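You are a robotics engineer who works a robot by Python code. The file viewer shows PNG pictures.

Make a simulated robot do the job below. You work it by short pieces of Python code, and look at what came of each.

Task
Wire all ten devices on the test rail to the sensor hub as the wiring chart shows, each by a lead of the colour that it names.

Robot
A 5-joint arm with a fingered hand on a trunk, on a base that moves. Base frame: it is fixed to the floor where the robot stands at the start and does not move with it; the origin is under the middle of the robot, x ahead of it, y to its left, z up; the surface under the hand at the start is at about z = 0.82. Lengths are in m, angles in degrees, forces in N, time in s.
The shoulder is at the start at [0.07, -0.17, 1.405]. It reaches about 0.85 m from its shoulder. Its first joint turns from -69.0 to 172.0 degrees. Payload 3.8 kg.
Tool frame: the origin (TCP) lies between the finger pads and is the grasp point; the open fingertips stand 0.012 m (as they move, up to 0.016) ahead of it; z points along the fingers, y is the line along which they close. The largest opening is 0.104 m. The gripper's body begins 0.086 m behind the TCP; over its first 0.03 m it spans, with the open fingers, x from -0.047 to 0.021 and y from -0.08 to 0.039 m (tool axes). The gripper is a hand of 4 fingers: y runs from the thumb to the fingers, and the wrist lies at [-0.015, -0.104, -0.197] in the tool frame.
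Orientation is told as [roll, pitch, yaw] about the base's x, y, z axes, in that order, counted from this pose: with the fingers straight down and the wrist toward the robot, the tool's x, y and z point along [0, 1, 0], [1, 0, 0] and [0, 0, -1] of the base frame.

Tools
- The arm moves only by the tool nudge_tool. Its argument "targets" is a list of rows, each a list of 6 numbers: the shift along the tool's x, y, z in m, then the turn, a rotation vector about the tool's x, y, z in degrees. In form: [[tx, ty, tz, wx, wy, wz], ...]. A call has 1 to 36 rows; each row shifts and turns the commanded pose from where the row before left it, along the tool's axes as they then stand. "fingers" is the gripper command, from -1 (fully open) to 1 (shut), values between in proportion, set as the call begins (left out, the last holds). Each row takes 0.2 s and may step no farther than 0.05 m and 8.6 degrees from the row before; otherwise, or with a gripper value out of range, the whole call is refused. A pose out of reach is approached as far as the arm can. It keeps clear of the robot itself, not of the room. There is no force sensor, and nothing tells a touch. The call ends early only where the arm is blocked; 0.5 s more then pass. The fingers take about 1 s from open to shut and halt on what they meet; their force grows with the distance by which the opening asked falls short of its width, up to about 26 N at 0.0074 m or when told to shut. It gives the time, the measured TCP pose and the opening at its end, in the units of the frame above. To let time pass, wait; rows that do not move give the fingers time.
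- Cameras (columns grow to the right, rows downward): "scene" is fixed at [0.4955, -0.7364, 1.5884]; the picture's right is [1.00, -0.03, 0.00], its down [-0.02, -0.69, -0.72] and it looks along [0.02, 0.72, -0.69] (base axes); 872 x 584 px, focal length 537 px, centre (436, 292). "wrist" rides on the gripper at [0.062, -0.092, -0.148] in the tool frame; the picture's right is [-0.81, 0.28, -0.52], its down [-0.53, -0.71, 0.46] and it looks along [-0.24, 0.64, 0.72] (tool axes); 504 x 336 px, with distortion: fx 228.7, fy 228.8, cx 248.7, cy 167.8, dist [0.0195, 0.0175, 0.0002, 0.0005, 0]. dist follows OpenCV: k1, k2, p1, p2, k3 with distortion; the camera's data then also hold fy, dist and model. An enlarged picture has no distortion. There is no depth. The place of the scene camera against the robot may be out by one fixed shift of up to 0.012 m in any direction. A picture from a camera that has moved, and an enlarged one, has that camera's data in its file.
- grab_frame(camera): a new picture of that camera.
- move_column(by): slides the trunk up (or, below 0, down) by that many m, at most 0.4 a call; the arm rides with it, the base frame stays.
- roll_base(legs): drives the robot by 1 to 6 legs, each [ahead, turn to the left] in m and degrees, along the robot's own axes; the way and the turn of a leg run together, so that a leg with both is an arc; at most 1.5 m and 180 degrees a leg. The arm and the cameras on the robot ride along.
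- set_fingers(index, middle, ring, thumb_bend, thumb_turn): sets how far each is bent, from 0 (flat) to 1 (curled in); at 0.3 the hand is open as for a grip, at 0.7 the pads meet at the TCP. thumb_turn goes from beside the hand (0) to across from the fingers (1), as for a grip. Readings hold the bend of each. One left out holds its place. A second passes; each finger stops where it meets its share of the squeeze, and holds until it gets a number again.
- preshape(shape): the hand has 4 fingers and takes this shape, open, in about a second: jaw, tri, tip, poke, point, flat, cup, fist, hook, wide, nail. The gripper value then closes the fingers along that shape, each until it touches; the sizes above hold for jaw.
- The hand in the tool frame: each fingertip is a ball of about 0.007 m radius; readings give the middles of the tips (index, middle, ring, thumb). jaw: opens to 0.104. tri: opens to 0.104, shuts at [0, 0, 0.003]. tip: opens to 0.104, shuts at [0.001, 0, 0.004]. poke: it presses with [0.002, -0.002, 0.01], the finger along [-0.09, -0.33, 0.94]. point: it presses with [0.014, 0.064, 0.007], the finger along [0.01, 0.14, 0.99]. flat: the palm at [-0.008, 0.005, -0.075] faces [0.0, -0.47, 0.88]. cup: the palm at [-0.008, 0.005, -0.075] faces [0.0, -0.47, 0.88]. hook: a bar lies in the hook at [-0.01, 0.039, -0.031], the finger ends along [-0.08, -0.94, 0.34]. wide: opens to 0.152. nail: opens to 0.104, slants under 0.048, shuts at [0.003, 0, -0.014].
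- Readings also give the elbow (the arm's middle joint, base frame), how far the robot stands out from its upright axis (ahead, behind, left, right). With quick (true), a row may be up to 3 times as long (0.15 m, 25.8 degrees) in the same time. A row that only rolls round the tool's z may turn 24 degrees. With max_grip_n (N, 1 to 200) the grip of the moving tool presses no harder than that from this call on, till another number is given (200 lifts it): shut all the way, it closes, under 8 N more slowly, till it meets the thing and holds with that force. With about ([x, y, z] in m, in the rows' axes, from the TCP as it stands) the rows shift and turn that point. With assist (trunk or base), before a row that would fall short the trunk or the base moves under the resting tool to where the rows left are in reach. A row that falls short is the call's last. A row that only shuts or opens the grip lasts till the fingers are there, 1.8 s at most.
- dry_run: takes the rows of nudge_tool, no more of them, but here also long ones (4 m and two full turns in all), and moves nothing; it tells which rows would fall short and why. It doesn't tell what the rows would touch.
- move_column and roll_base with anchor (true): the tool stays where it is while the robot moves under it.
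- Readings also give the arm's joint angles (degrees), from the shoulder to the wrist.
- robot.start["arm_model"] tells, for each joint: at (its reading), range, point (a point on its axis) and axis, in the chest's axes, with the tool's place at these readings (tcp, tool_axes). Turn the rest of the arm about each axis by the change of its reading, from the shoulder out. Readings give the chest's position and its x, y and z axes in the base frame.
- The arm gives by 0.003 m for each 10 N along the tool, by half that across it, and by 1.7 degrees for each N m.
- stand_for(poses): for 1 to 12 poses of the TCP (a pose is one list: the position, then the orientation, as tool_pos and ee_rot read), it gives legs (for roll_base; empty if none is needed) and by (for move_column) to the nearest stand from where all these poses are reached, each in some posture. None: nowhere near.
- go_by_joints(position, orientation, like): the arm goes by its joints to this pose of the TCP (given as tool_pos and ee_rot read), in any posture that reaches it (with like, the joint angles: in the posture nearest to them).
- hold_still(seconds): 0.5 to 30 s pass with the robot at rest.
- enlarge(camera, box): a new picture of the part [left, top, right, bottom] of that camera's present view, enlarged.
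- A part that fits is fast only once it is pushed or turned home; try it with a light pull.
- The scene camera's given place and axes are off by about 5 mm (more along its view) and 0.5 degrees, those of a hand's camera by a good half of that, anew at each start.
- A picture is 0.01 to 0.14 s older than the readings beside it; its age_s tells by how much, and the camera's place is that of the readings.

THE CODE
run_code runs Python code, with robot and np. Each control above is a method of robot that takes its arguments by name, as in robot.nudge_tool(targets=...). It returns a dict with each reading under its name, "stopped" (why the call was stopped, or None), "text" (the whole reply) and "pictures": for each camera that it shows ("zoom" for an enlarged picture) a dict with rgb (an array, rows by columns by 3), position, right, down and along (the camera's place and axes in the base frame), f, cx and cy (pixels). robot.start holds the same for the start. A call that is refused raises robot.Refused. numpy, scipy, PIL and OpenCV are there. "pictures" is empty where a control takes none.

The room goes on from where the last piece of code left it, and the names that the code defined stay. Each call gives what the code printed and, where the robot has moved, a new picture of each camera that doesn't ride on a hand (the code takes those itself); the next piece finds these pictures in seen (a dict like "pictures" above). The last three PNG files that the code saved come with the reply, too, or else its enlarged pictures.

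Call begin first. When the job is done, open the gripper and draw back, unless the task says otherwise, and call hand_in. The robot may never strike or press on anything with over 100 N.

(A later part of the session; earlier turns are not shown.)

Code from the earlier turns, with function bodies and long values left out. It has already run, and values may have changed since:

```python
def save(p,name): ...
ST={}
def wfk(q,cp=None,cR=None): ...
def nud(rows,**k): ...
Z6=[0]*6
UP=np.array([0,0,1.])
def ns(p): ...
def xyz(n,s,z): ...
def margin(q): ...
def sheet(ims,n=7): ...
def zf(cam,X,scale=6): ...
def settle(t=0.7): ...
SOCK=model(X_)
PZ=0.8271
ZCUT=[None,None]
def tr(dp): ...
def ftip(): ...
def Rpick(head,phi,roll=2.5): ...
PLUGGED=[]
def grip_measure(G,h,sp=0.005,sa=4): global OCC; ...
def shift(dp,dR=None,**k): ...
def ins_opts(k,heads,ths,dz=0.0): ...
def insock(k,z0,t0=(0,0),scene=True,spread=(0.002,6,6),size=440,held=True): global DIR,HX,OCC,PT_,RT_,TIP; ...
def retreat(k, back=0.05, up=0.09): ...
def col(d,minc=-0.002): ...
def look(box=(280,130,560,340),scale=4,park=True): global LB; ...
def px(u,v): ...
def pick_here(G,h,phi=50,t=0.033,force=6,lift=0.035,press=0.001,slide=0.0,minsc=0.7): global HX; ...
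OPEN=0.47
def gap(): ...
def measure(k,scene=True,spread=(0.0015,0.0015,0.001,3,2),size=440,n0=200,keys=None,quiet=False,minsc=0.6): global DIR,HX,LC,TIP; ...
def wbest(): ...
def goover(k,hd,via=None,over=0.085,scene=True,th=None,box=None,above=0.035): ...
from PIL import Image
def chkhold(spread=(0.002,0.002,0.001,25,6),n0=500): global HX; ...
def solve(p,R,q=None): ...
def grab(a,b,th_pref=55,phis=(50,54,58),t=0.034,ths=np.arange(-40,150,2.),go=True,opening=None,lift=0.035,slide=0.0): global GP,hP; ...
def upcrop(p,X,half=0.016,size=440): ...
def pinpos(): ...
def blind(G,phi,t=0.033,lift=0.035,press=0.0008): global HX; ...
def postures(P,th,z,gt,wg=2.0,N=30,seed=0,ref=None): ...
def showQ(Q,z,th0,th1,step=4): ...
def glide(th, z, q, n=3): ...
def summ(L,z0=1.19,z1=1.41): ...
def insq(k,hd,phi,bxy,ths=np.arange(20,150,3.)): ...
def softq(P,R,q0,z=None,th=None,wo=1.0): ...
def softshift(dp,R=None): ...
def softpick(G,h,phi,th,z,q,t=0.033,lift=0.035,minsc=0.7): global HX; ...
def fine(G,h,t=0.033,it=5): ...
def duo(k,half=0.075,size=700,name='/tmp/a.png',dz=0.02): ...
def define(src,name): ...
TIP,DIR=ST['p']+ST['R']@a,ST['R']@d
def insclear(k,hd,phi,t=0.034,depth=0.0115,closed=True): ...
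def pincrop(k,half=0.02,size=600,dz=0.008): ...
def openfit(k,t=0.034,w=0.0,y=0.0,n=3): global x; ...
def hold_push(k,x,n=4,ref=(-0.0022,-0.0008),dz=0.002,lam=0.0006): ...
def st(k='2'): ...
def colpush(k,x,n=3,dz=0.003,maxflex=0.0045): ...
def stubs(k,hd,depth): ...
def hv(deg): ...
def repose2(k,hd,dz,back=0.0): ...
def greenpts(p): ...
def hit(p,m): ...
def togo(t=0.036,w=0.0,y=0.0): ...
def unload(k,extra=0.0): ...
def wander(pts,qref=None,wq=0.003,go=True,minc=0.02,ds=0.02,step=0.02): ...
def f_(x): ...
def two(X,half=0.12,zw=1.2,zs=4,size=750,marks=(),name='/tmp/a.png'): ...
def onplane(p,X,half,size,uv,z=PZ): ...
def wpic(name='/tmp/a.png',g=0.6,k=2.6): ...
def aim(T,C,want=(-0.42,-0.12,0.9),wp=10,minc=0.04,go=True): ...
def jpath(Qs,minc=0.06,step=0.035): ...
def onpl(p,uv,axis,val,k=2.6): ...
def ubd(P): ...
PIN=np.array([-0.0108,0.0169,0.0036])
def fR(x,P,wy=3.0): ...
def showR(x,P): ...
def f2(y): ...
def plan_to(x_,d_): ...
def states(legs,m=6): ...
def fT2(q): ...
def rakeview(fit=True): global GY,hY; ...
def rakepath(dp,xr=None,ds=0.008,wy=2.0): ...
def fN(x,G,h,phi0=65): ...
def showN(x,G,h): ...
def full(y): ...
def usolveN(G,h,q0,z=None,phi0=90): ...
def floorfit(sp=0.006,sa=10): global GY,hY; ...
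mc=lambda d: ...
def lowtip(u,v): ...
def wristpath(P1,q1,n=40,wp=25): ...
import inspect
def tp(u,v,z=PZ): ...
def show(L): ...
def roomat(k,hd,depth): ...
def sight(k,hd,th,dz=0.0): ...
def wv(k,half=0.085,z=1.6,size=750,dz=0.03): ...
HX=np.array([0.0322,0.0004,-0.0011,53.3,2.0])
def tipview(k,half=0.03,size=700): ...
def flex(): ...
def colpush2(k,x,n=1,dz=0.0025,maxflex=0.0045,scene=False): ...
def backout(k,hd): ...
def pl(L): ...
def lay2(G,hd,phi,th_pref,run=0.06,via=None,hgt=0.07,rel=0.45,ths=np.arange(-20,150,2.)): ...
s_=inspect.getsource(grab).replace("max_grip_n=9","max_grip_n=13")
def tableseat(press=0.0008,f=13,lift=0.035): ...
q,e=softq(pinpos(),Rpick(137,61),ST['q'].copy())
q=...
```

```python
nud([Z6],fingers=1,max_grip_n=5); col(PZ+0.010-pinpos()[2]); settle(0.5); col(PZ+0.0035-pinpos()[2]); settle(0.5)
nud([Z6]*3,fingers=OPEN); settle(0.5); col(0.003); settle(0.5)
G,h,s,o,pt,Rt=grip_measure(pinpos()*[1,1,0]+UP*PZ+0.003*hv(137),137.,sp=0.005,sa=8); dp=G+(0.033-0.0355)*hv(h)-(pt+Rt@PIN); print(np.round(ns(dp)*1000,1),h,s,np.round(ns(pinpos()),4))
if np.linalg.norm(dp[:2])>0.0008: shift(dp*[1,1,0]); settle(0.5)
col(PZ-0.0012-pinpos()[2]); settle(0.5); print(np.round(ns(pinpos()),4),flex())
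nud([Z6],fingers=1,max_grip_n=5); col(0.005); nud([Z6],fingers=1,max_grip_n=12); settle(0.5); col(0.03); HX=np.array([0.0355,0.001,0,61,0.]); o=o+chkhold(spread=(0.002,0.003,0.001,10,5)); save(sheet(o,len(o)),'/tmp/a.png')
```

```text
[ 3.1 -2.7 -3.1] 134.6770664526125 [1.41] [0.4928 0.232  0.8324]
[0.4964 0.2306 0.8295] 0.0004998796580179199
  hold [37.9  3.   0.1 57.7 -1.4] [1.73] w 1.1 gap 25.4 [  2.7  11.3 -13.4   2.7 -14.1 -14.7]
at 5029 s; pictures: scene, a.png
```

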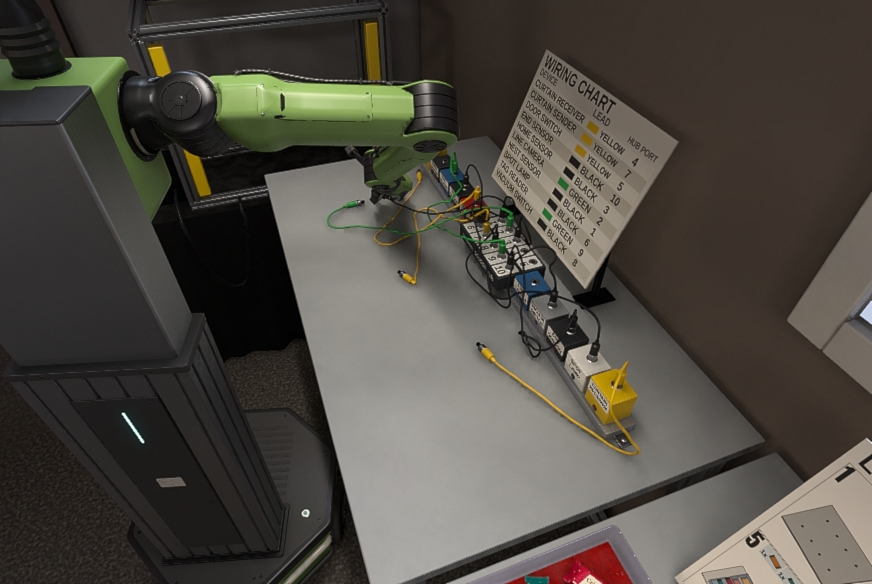

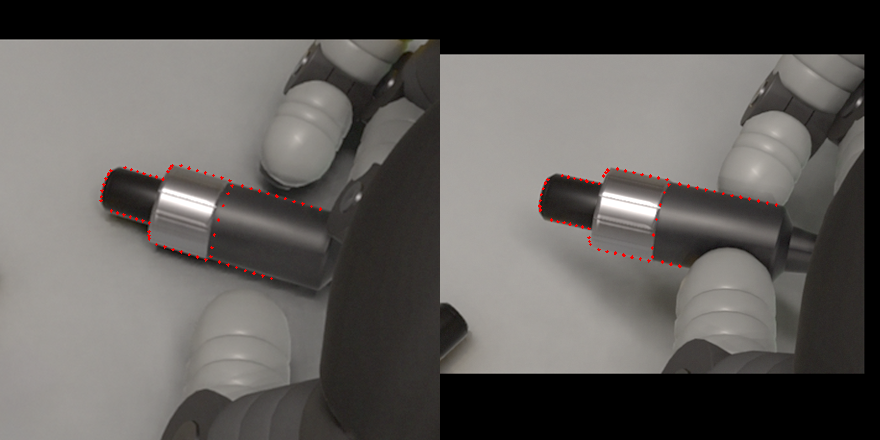

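```python
keep=HX.copy()
def scan(k,phis,hds,ths,t=0.037):
    global HX
    keep=HX.copy()
    for hd_ in hds:
        for phi_ in phis:
            HX=np.array([t,0.001,0,phi_,0.]); L=ins_opts(k,[hd_],ths); print(hd_,phi_,' '.join('%d:z%.2f,g%.1f,c%d,m%d,r%d'%(o['th'],o['z'],o['g'],o['c']*1000,margin(o['q']),o['q'][4]) for o in L))
    HX=keep
scan('HS',(52,58,66),(-32,-24,-16,-8,0,6),np.arange(80,128,6.))
```

```text
-32 52 104:z1.25,g2.4,c12,m43,r18 110:z1.31,g3.1,c12,m50,r32 116:z1.35,g3.6,c12,m43,r43 122:z1.37,g4.1,c12,m35,r53
-32 58 104:z1.19,g1.8,c11,m36,r15 110:z1.26,g2.5,c11,m43,r31 116:z1.31,g3.0,c11,m39,r44 122:z1.34,g3.5,c11,m31,r53
-32 66 110:z1.21,g2.0,c9,m35,r30 116:z1.27,g2.6,c9,m35,r43 122:z1.31,g3.0,c9,m27,r53
-24 52 98:z1.23,g2.8,c12,m48,r3 104:z1.28,g3.8,c12,m54,r19 110:z1.31,g4.4,c12,m45,r35 116:z1.34,g4.5,c12,m32,r51 122:z1.35,g4.6,c12,m19,r65
-24 58 104:z1.23,g2.9,c11,m47,r19 110:z1.27,g3.2,c11,m40,r38 116:z1.31,g3.3,c11,m26,r54 122:z1.33,g3.5,c11,m15,r67
-24 66 110:z1.23,g2.4,c9,m35,r41 116:z1.27,g2.7,c9,m21,r56 122:z1.30,g3.0,c9,m12,r67
-16 52 86:z1.19,g2.4,c12,m48,r-25 92:z1.24,g4.7,c12,m56,r-11
-16 58 98:z1.21,g4.7,c11,m49,r3 110:z1.27,g2.4,c11,m19,r61
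-16 66 104:z1.18,g2.3,c9,m39,r34 110:z1.25,g1.8,c9,m8,r70
-8 52 98:z1.24,g4.4,c12,m7,r82 104:z1.25,g2.4,c12,m22,r59 104:z1.29,g3.4,c12,m45,r25
-8 58 
-8 66 
0 52 98:z1.21,g2.4,c12,m25,r55 98:z1.38,g1.6,c12,m65,r-8
0 58 80:z1.37,g1.9,c11,m46,r-45 86:z1.34,g2.7,c11,m56,r-33 92:z1.31,g3.0,c11,m63,r-18 98:z1.19,g1.9,c11,m33,r42 98:z1.26,g1.9,c11,m54,r6
0 66 92:z1.19,g4.9,c10,m47,r-13
6 52 98:z1.22,g1.7,c8,m32,r42
6 58 
6 66 86:z1.29,g1.6,c9,m59,r-36 92:z1.22,g1.7,c9,m51,r-14
at 5029 s; pictures: none, as the robot has not moved
```

```python
nud([Z6],fingers=1,max_grip_n=14); k='HS'
o=goover('HS',-28,th=114,over=0.075,above=0.035,via=xyz(0.58,0.27,0),box=(370,90,570,270))
```

```text
transit: zc 1.368 turns 2 clear 0.058 far 0.00 n 0.49..0.69 s 0.21..0.35 z 0.98..1.02
  loc [ 1.1  0.4 -0.7] [-0.1  0.   0.3] socks ['HS', 'CS'] patches 1/1 rms 1.2 learnt 0
HX [37.1  2.2 -0.7 66.3 -2.2] [1.14, 1.31] | tip-sock n,s,z [-5.5  0.9 33.3] tilt [-8.2  3.1] gap 25.4
w 1.4 gap 25.4 [  2.7  11.3 -13.4   2.7 -14.1 -14.7]
at 5044 s; pictures: scene, b.png, a.png
```

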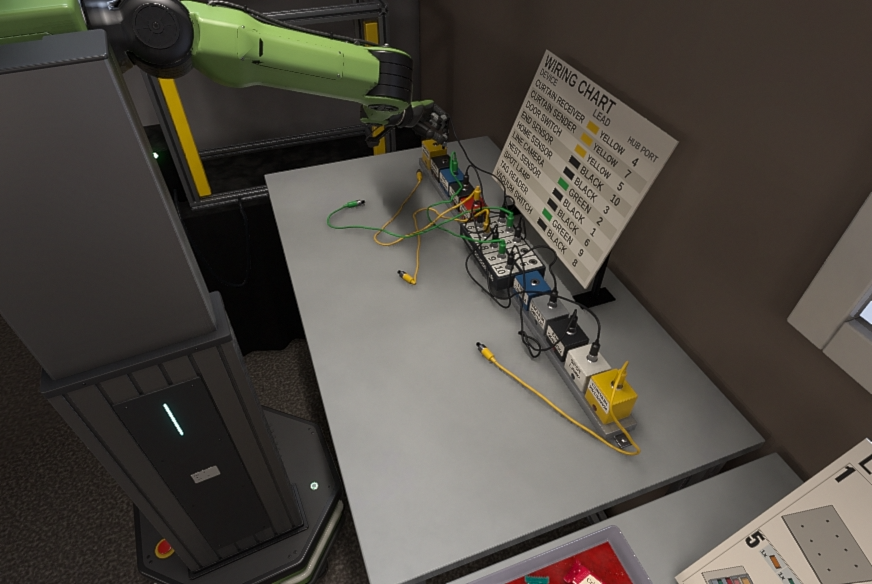

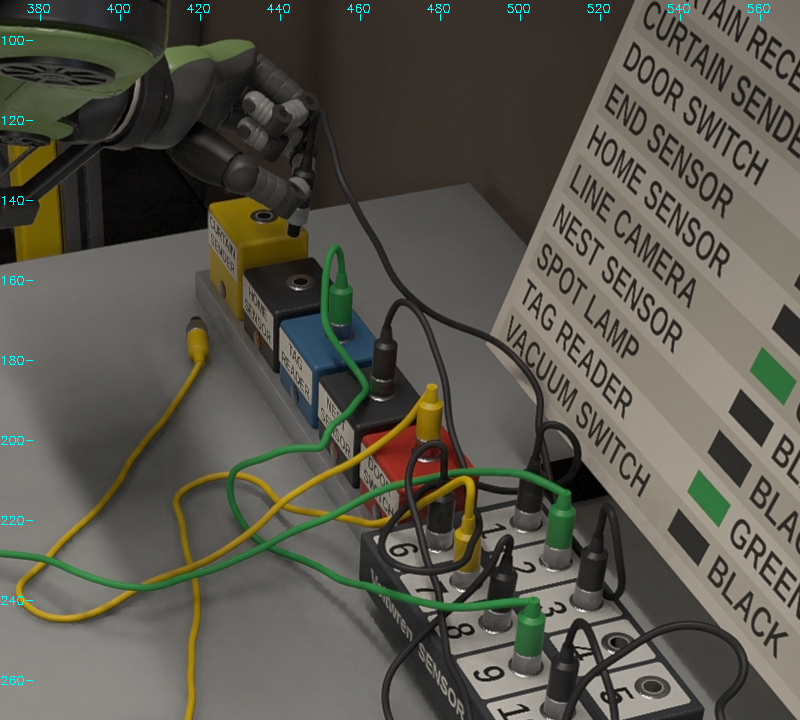

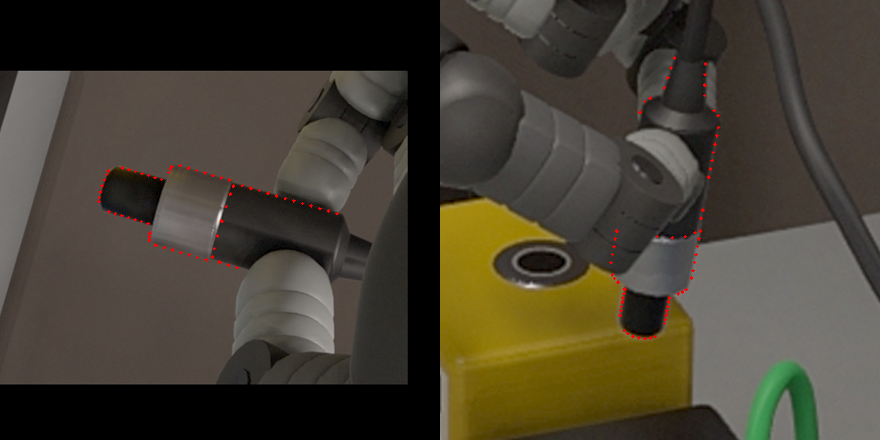

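```python
repose('HS',-28,0.016); o=measure('HS',spread=(0.001,0.001,0.001,3,3)); ok=align3('HS'); print(ok); ZCUT[1]=None
if ok: x=enter2('HS',goal=0.0052); print(x,HX,gap(),wbest(),flex())
```

```text
loc [1.2 0.2 0. ] [ 0.1 -0.2  0.1] socks ['HS', 'CS'] patches 1/1 rms 1.0 learnt 0
HX [37.1  2.1 -0.8 65.9 -2.1] [1.3, 1.41] | tip-sock n,s,z [ 0.6  0.3 13.2] tilt [-0.1 -0.4] gap 25.4
  loc [ 1.5  0.3 -0. ] [ 0.2 -0.1  0.1] socks ['HS', 'CS'] patches 1/1 rms 1.1 learnt 0
HX [37.   1.9 -1.  66.4 -2.4] [1.22, 1.45] | tip-sock n,s,z [ 0.2  0.3 13.2] tilt [-0.6 -0.4] gap 25.4
HX [36.8  2.7 -0.4 66.3 -3.8] [1.29, 1.34] | tip-sock n,s,z [-1.  -2.1  4.7] tilt [-1.2 -1.6] gap 25.6
HX [36.6  2.5 -0.6 65.3 -4.3] [1.28, 1.33] | tip-sock n,s,z [-0.1 -1.2  4.8] tilt [-0.9 -2.6] gap 24.5
HX [36.6  2.7 -0.4 65.7 -4.6] [1.29, 1.41] | tip-sock n,s,z [-0.9 -0.5  5.7] tilt [-1.5 -2.7] gap 24.5
HX [36.4  2.6 -0.5 66.4 -5.1] [1.23, 1.45] | tip-sock n,s,z [0.6 0.1 5.6] tilt [-2.1 -2.7] gap 24.5
head -27.2 w 2.0 [  2.7  11.3 -13.4   2.  -13.2 -15.5]
True
HS depth 2.4 tilt n -1.9 s -4.4 [0.9, 1.36] HX [36.5  2.5 -0.6 65.5 -6.4] tool [11.8 -2.3 30.3] [  2.7  11.3 -13.4   2.1 -13.1 -14.7]
HS depth 3.6 tilt n -1.1 s -4.8 [0.91, 1.24] HX [37.6  1.9 -0.5 64.6 -6.5] tool [11.8 -2.4 30.2] [  5.7  10.3 -12.8   2.1 -13.1 -14.7]
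HS depth 5.9 tilt n -1.7 s -4.9 [0.74, 1.03] HX [38.3  1.6 -0.1 64.9 -6.9] tool [12.3 -1.9 28.6] [  5.7  10.3 -12.8   3.3 -12.8 -15.6]
[ 0.0059 -1.7394 -4.9428  0.      0.0006] [ 0.0383  0.0016 -0.0001 64.9136 -6.9353] 23.1 0.2 0.00022218778751866027
at 5063 s; pictures: scene, a.png
```

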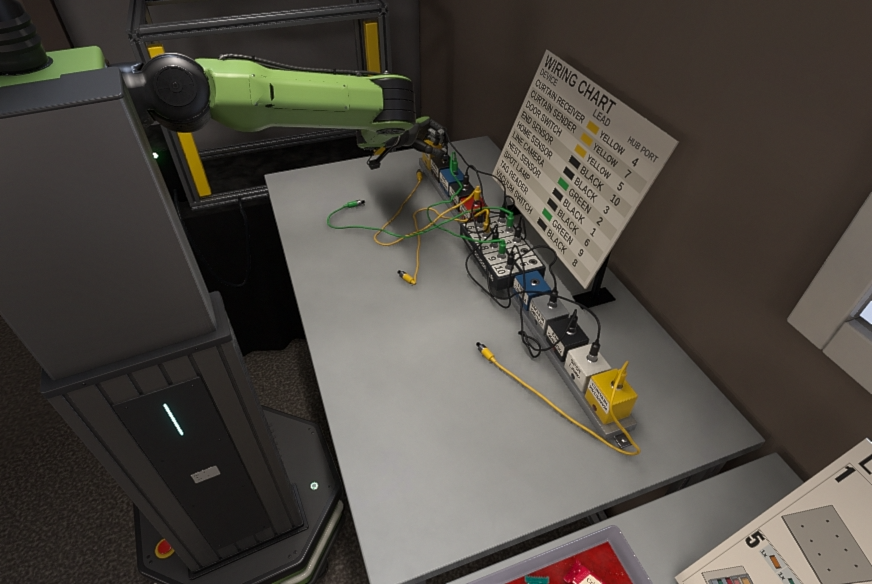

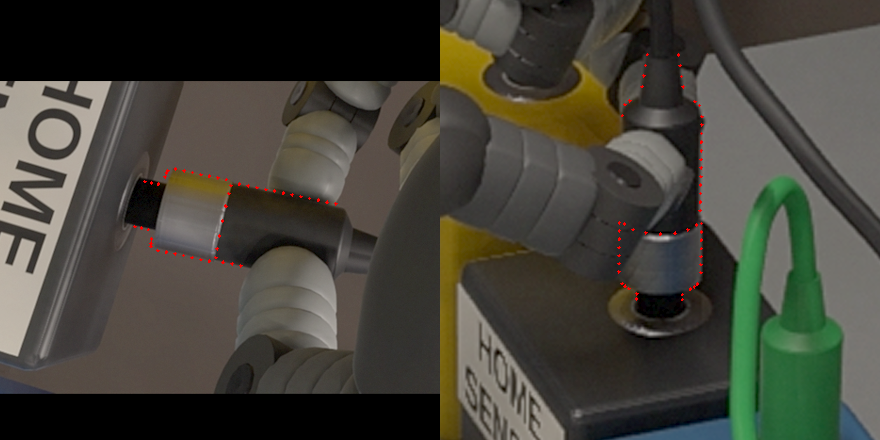

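```python
def press(k,x,scene=True,n=7,dz=0.0028,maxflex=0.004,pre=True):
    nud([Z6],fingers=1,max_grip_n=200); settle(0.5); t0=HX[0]; ims=[]; home=0
    for i in range(n):
        tl=np.r_[DIR[:2],0]
        if np.degrees(np.linalg.norm(tl))>2.2 and not home:
            d=np.clip(tl*0.028,-0.0025,0.0025)
            if i==0 and pre: shift(d)
            else: tr(d*0.8)
        col(-dz); settle(0.5); x,o=insock(k,x[0]+0.0008,x[1:3]*0.4,scene=scene,spread=(0.0028,3,3)); ims+=o[:1]; home+=x[0]>0.0098
        print('   flex %.4f gap %.1f w %.1f'%(flex(),gap(),wbest()))
        if (home>=2 and flex()>0.002) or gap()<19.5 or abs(wbest())>4.2 or flex()>maxflex or HX[0]<t0-0.0065: break
    save(sheet(ims,min(4,len(ims))),'/tmp/b.png'); save(np.hstack(o+[upcrop(zf('wrist',SOCK[k],6),SOCK[k]+UP*0.004)]),'/tmp/a.png'); return x
x=press('HS',x)
```

```text
HS depth 6.2 tilt n 1.6 s 1.1 [0.76, 1.02] HX [37.   1.9 -1.2 65.2 -0.2] tool [10.4 -5.9 27.2] [  3.   10.4 -13.1   4.6 -12.8 -14.6]
   flex 0.0011 gap 23.2 w 2.0
HS depth 7.1 tilt n 1.7 s -0.7 [0.78, 1.0] HX [36.7  3.1 -0.5 64.1 -1.7] tool [ 9.1 -4.2 25.9] [  3.   10.4 -13.1   2.5 -12.4 -15.5]
   flex 0.0013 gap 22.8 w 2.4
HS depth 10.2 tilt n 1.0 s -1.4 [0.41, 0.79] HX [34.8  3.  -0.3 64.2 -2.9] tool [ 9.5 -3.9 21. ] [  3.   10.4 -13.1   2.4 -13.4 -15. ]
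   flex 0.0011 gap 23.8 w 1.4
HS depth 12.5 tilt n 1.3 s -0.3 [0.58, 0.71] HX [36.   3.9 -0.  64.7 -1.9] tool [ 8.4 -4.5 19.9] [  3.   10.4 -13.1   2.4 -13.4 -15. ]
   flex 0.0018 gap 23.8 w 2.0
HS depth 12.3 tilt n 1.5 s 1.7 [0.39, 0.69] HX [34.1  2.3 -0.8 65.3 -0.1] tool [10.2 -5.6 18.2] [  3.7   9.9 -13.6   0.1 -12.4 -16.1]
   flex 0.0025 gap 22.3 w 1.7
at 5071 s; pictures: scene, b.png, a.png
```

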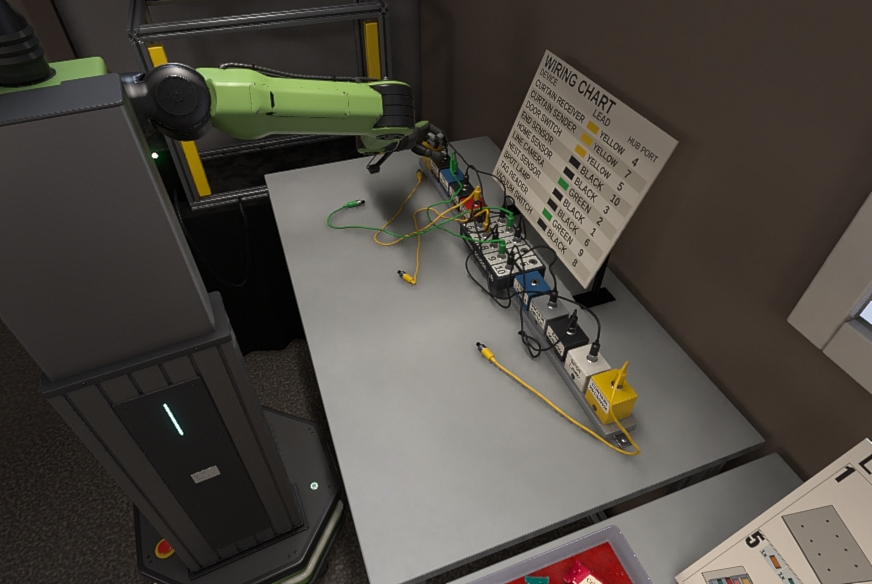

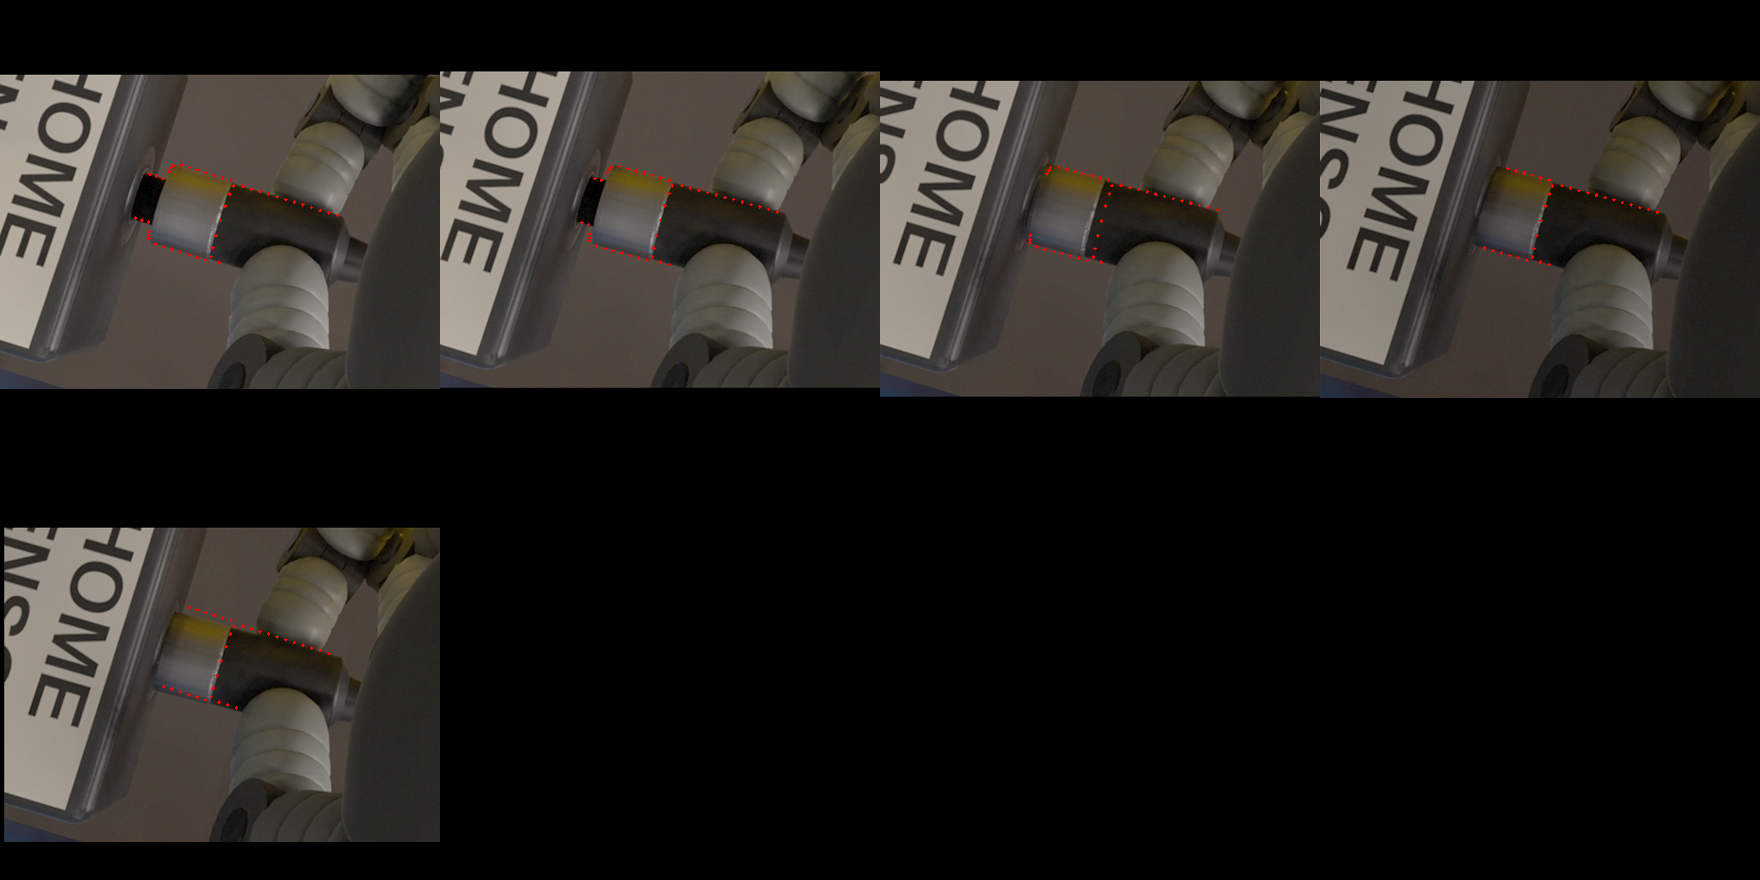

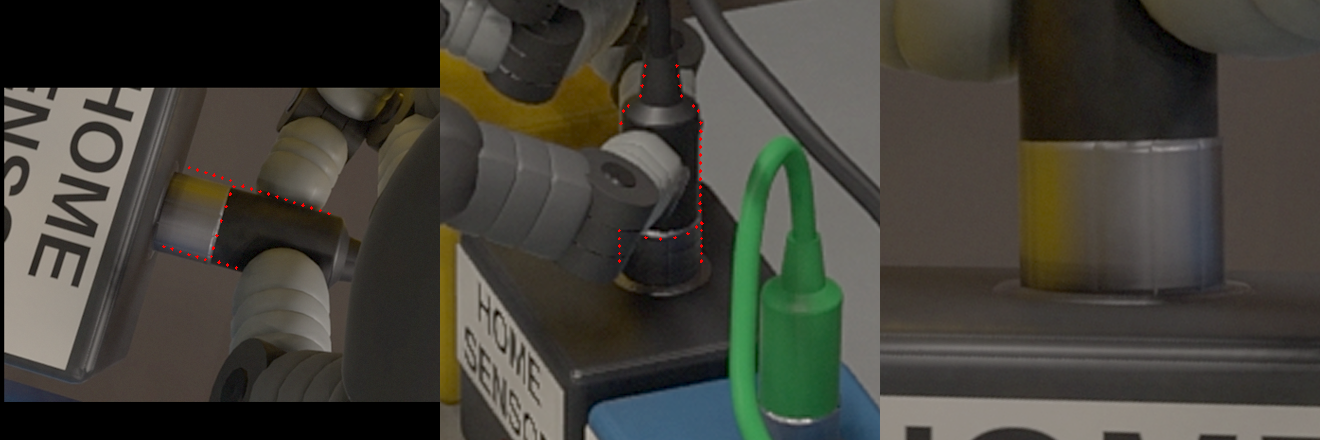

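```python
def release(k,opening=0.56,extra=0.0015):
    unload(k,extra=extra); b_=upcrop(zf('wrist',SOCK[k],6),SOCK[k]+UP*0.004); col(-extra)
    for f in (0.8,opening): nud([Z6]*2,fingers=f)
    settle(0.5); c_=upcrop(zf('wrist',SOCK[k],6),SOCK[k]+UP*0.004); save(np.hstack([b_,c_]),'/tmp/b.png')
release('HS'); HX[2]=0; retreat('HS'); nud([Z6],fingers=OPEN); print(PLUGGED); look((290,130,680,480),3.5)
```

```text
[10.3 -5.  22.3] chest [-0.0006 -0.0606  1.2377] [0.0003 0.0005] rot [-65.9, -1.9, 80.6] [  3.5   9.7 -13.8   2.1 -13.2 -15.3]
['10', 'ES', '6', '7', '8', '9', 'TR', 'CR', 'VS', 'SL', 'DS', 'NS', '1', '2', '3', 'HS']
at 5094 s; pictures: scene, b.png, a.png
```

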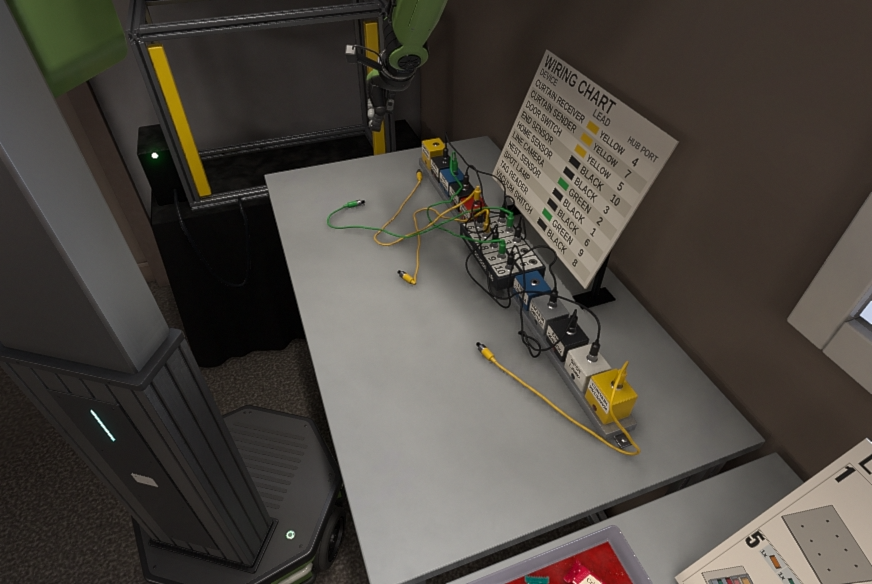

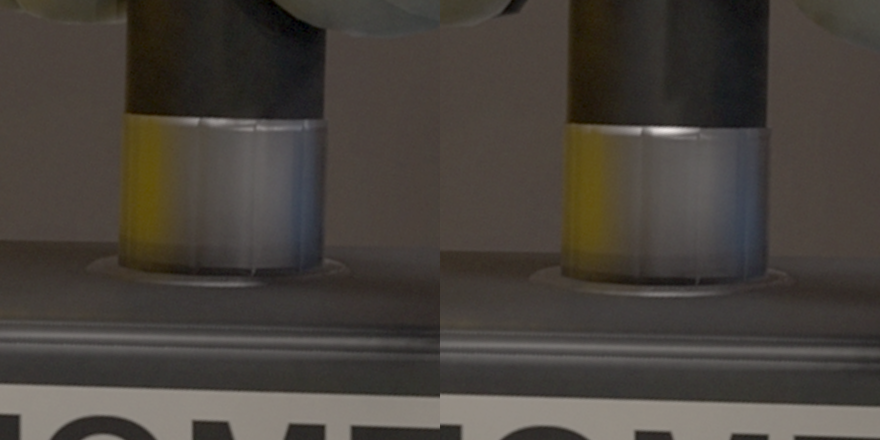

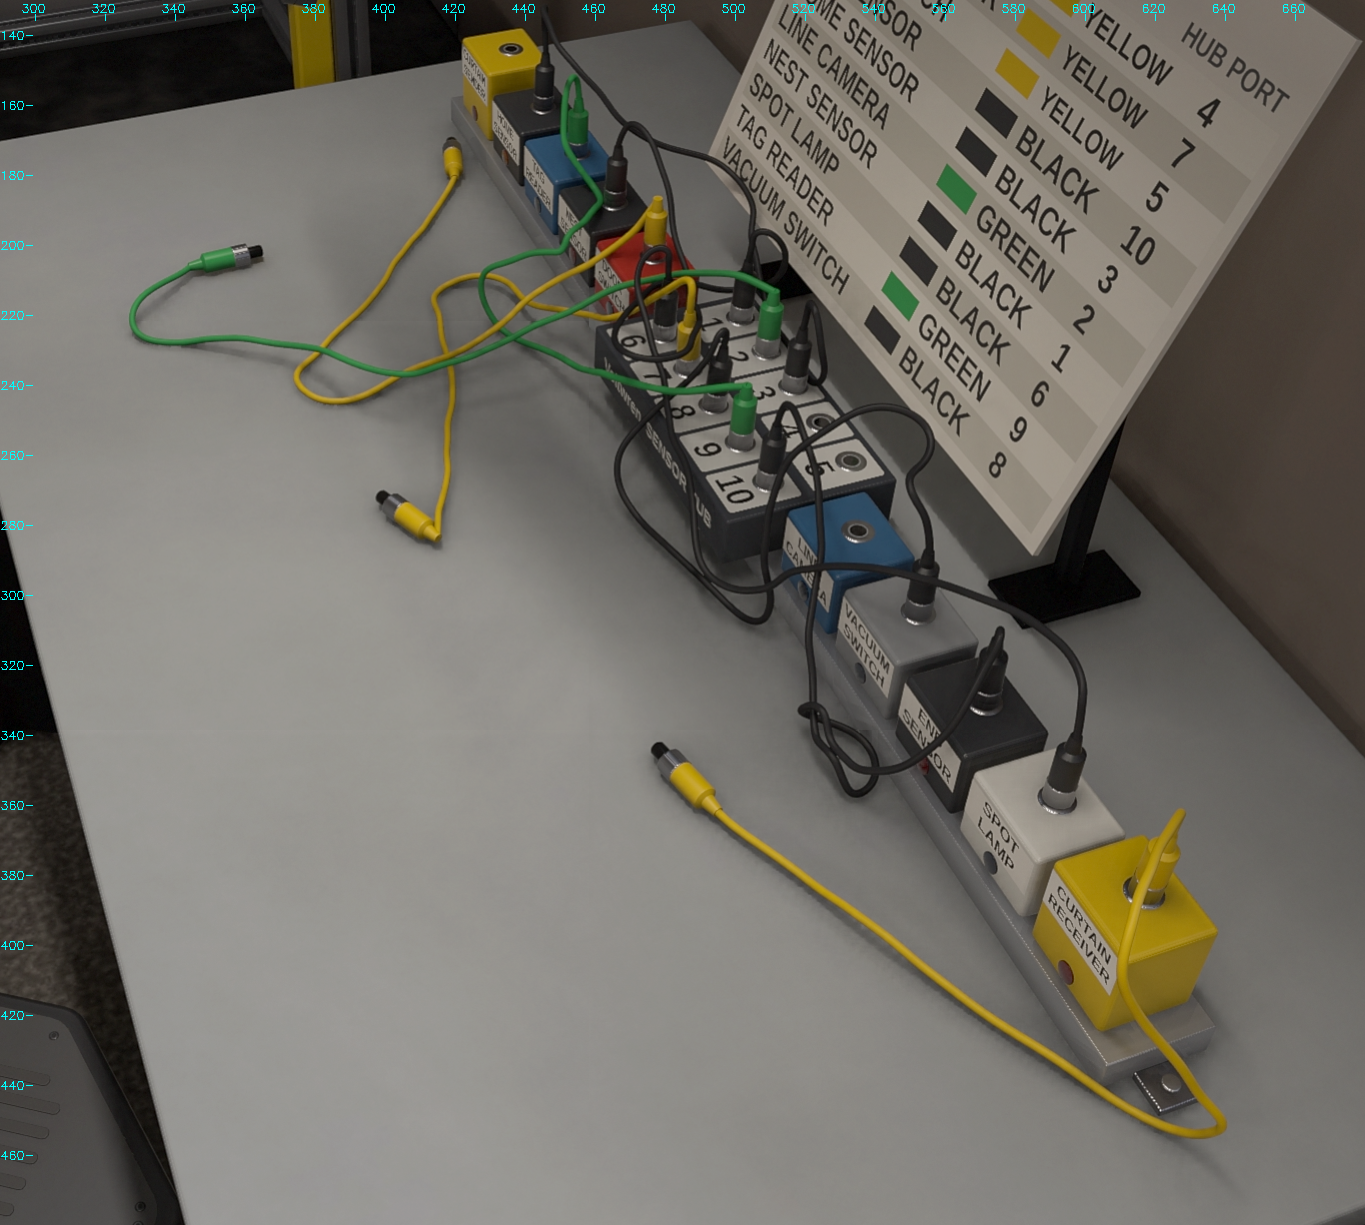

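```python
o=grab(px(654,745),px(720,812),45,phis=(54,55,57),t=0.0375,ths=np.arange(-20,100,1.))
for hd_ in (12,16,20,24,28,32): print(hd_,roomat('4',hd_,0.005),roomat('4',hd_,0.0105),stubs('4',hd_,0.0105))
```

```text
plug [ 0.5443 -0.2908  0.8271] head 121.7 [2.09]
phi 54
  th 47 z 1.216 [-46.  85.  84.  23. 121.] m 19 g 2.2
 pick offset [ -0.5  -5.  -17.3] head 120.8 [1.21]
 pick offset [ 0.5 -0.1 -6.3] head 120.4 [1.74]
HX [37.2  2.4 -0.1 61.8 -0.7] [1.83] open 0.0088 [  2.6  10.5 -12.5   3.2 -13.6 -14.9]
w 0.5 gap 24.1
  hold [37.3  2.6  0.  62.  -0.8] [1.85] w 0.6 gap 24.1 [  2.6  10.5 -12.5   3.2 -13.6 -14.9]
12 (np.float64(-3.2), 8) (np.float64(-7.4), 8) [72. 35.  2. -3. -7.]
16 (np.float64(-0.3), 8) (np.float64(-3.5), 8) [74. 37.  4. -4. -9.]
20 (np.float64(1.9), 4) (np.float64(-2.8), 4) [ 77.  40.   4.  -4. -11.]
24 (np.float64(0.9), 4) (np.float64(-4.5), 4) [ 80.  42.   6.  -5. -11.]
28 (np.float64(0.7), 4) (np.float64(-4.8), 4) [ 83.  45.   8.  -9. -11.]
32 (np.float64(-1.8), 3) (np.float64(-4.8), 4) [ 86.  48.  11. -11. -10.]
at 5113 s; pictures: scene, a.png
```

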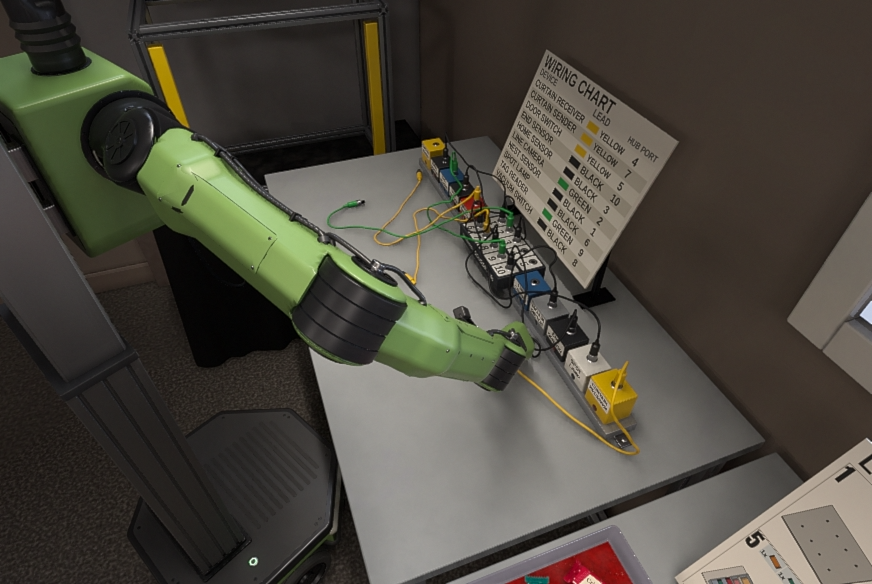

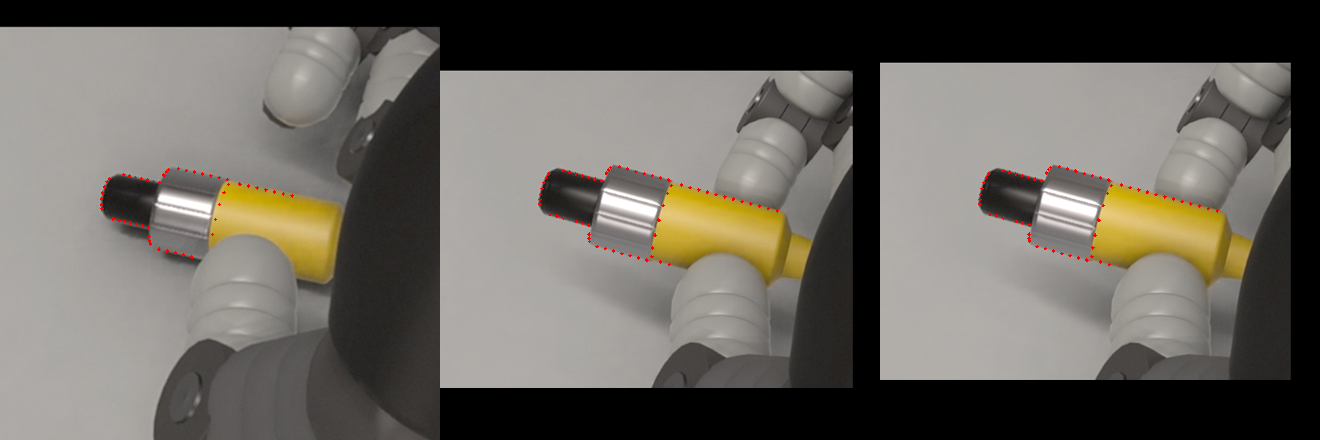

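```python
nud([Z6],fingers=1,max_grip_n=14); k='4'; scan('4',(54,62),(21,),np.arange(64,90,4.))
o=goover('4',21,th=73,over=0.14,above=0.08,via=xyz(0.57,-0.19,0),scene=False,box=(420,150,680,470)); wpic('/tmp/c.png')
```

```text
21 54 64:z1.20,g1.6,c-1,m35,r11 68:z1.25,g1.8,c-1,m34,r6 72:z1.29,g2.0,c-1,m34,r1 76:z1.33,g2.2,c-1,m35,r-1 80:z1.36,g2.6,c-1,m36,r-4 84:z1.38,g3.2,c-1,m38,r-6 88:z1.40,g4.8,c-1,m27,r-8
21 62 64:z1.22,g1.5,c-6,m40,r0 68:z1.27,g1.8,c-6,m39,r-5 72:z1.31,g2.0,c-6,m40,r-10 76:z1.35,g2.3,c-6,m41,r-13 80:z1.38,g3.0,c-6,m40,r-15 84:z1.40,g4.7,c-6,m28,r-17
 transit: zc 1.464 turns 3 clear 0.065 far 0.00 n 0.52..0.73 s -0.30..-0.07 z 1.05..1.07
  loc [ 0.3  0.7 -0.2] [0.1 0.2 0. ] socks ['5'] patches 6/6 rms 0.9 learnt 0
HX [37.1  1.7 -0.7 60.1  0.2] [2.0] | tip-sock n,s,z [ 1.3  0.1 80.7] tilt [1.4 1.8] gap 24.1
w 0.5 gap 24.1 [  2.6  10.5 -12.5   3.2 -13.6 -14.9]
at 5131 s; pictures: scene, b.png, a.png, c.png
```

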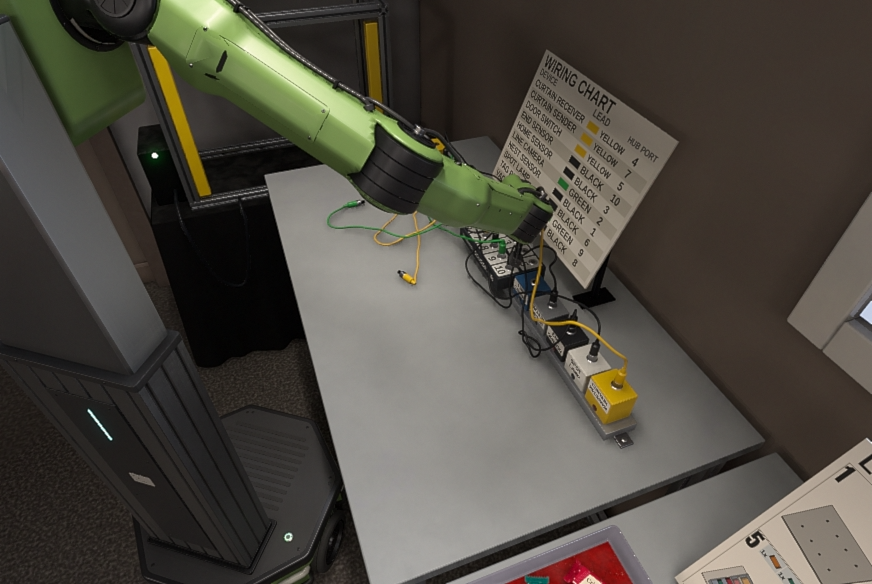

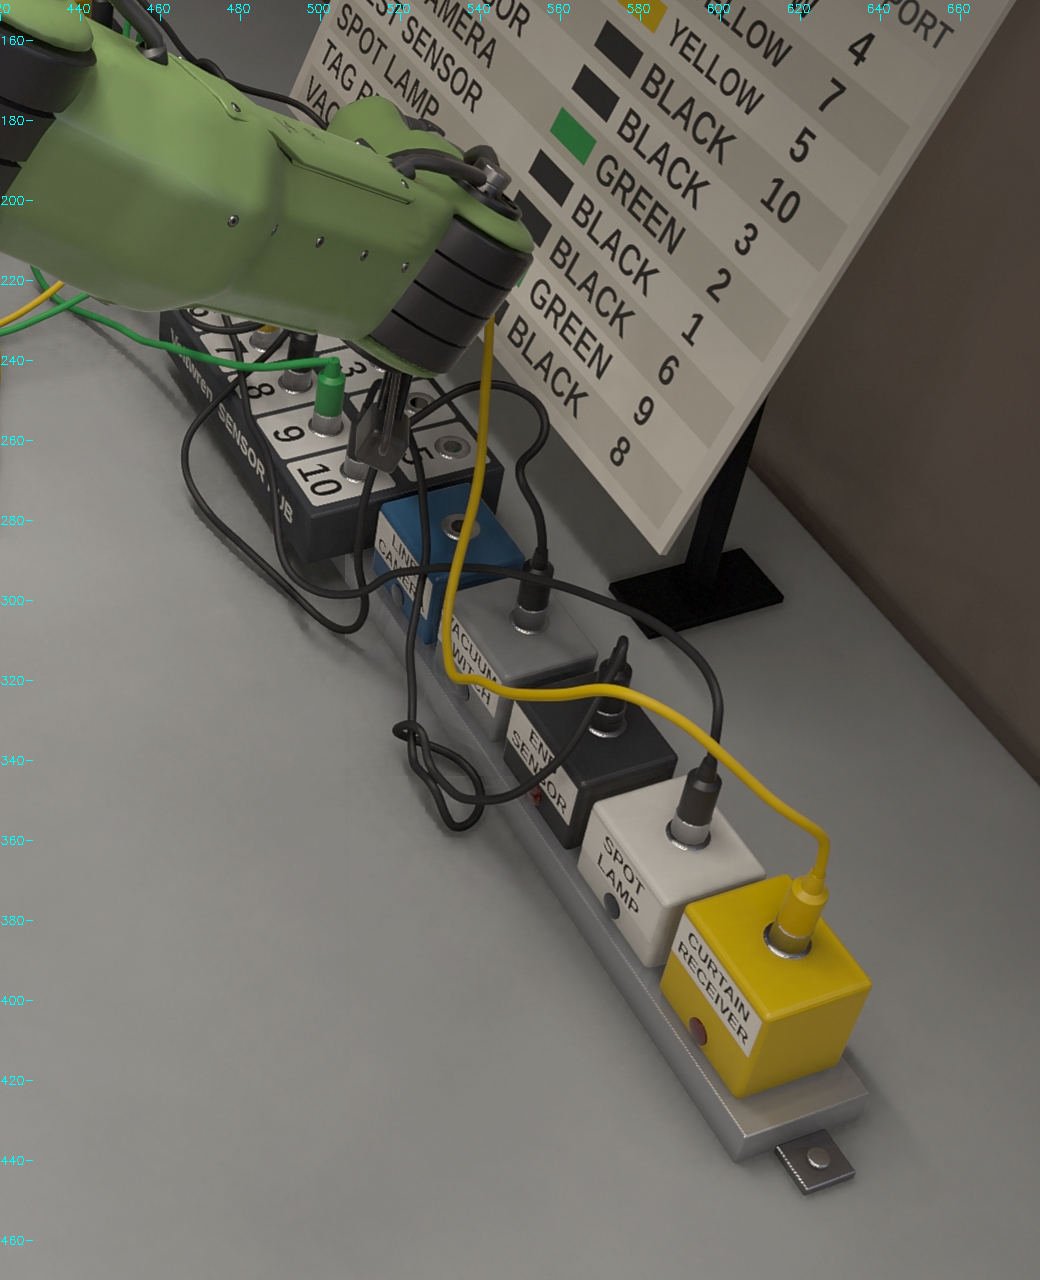

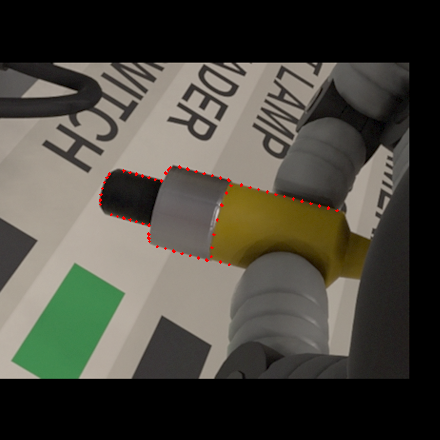

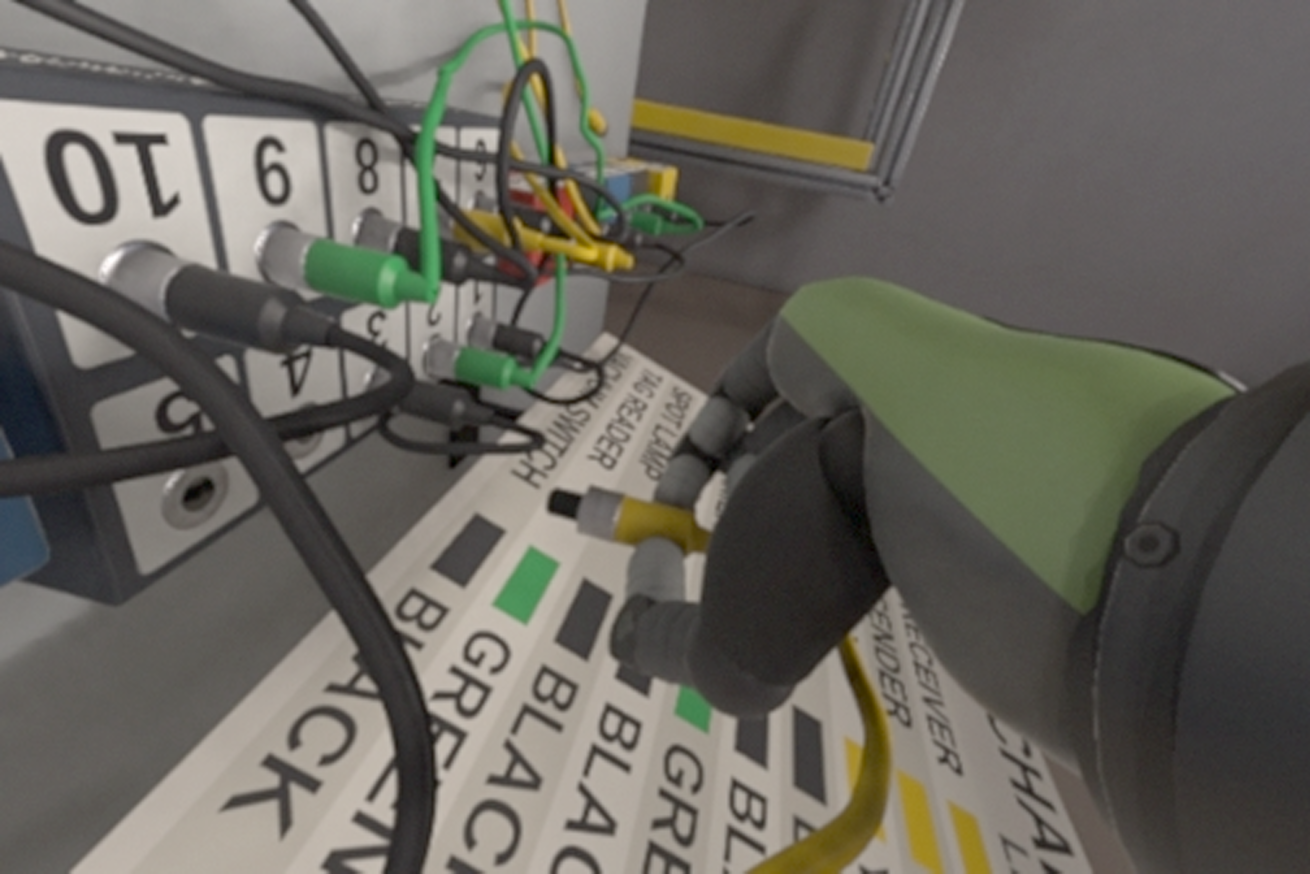

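```python
col(-0.035); settle(0.5); mfix('4'); p1=wv('4')
repose('4',21,0.018); o=measure('4',scene=False,spread=(0.001,0.001,0.001,4,3),n0=300,minsc=0.3); Image.open('/tmp/a.png').save('/tmp/b.png'); print(wbest(),ftip(),flex()); save(np.hstack([p1,wv('4')]),'/tmp/a.png')
for hd_ in (16,20,24,28): print(hd_,roomat('4',hd_,0.005),roomat('4',hd_,0.0105),stubs('4',hd_,0.0105))
```

```text
loc [0.7 0.1 0.4] [ 0.7 -0.1 -1.1] socks ['4'] patches 4/4 rms 0.3 learnt 0
   tip-sock [ 0.9 -0.4 46. ] tilt [1.4 1.7]
  loc [0.2 1.4 0.5] [ 1.  -1.7  0.4] socks ['4', '5'] patches 4/4 rms 0.6 learnt 0
HX [36.9  0.5 -1.3 57.4  1. ] [1.53] | tip-sock n,s,z [ 1.3  0.7 16.3] tilt [2.3 1.9] gap 24.1
0.1 [  2.6  10.5 -12.5   3.2 -13.6 -14.9] 0.00025319894412535504
16 (np.float64(2.5), 3) (np.float64(-0.4), 8) [72. 35.  3. -3. -8.]
20 (np.float64(2.6), 3) (np.float64(0.9), 4) [ 75.  37.   4.  -4. -10.]
24 (np.float64(3.4), 3) (np.float64(-1.3), 4) [ 77.  40.   5.  -4. -11.]
28 (np.float64(3.0), 4) (np.float64(-2.5), 4) [ 80.  42.   6.  -6. -11.]
at 5138 s; pictures: scene, b.png, a.png
```

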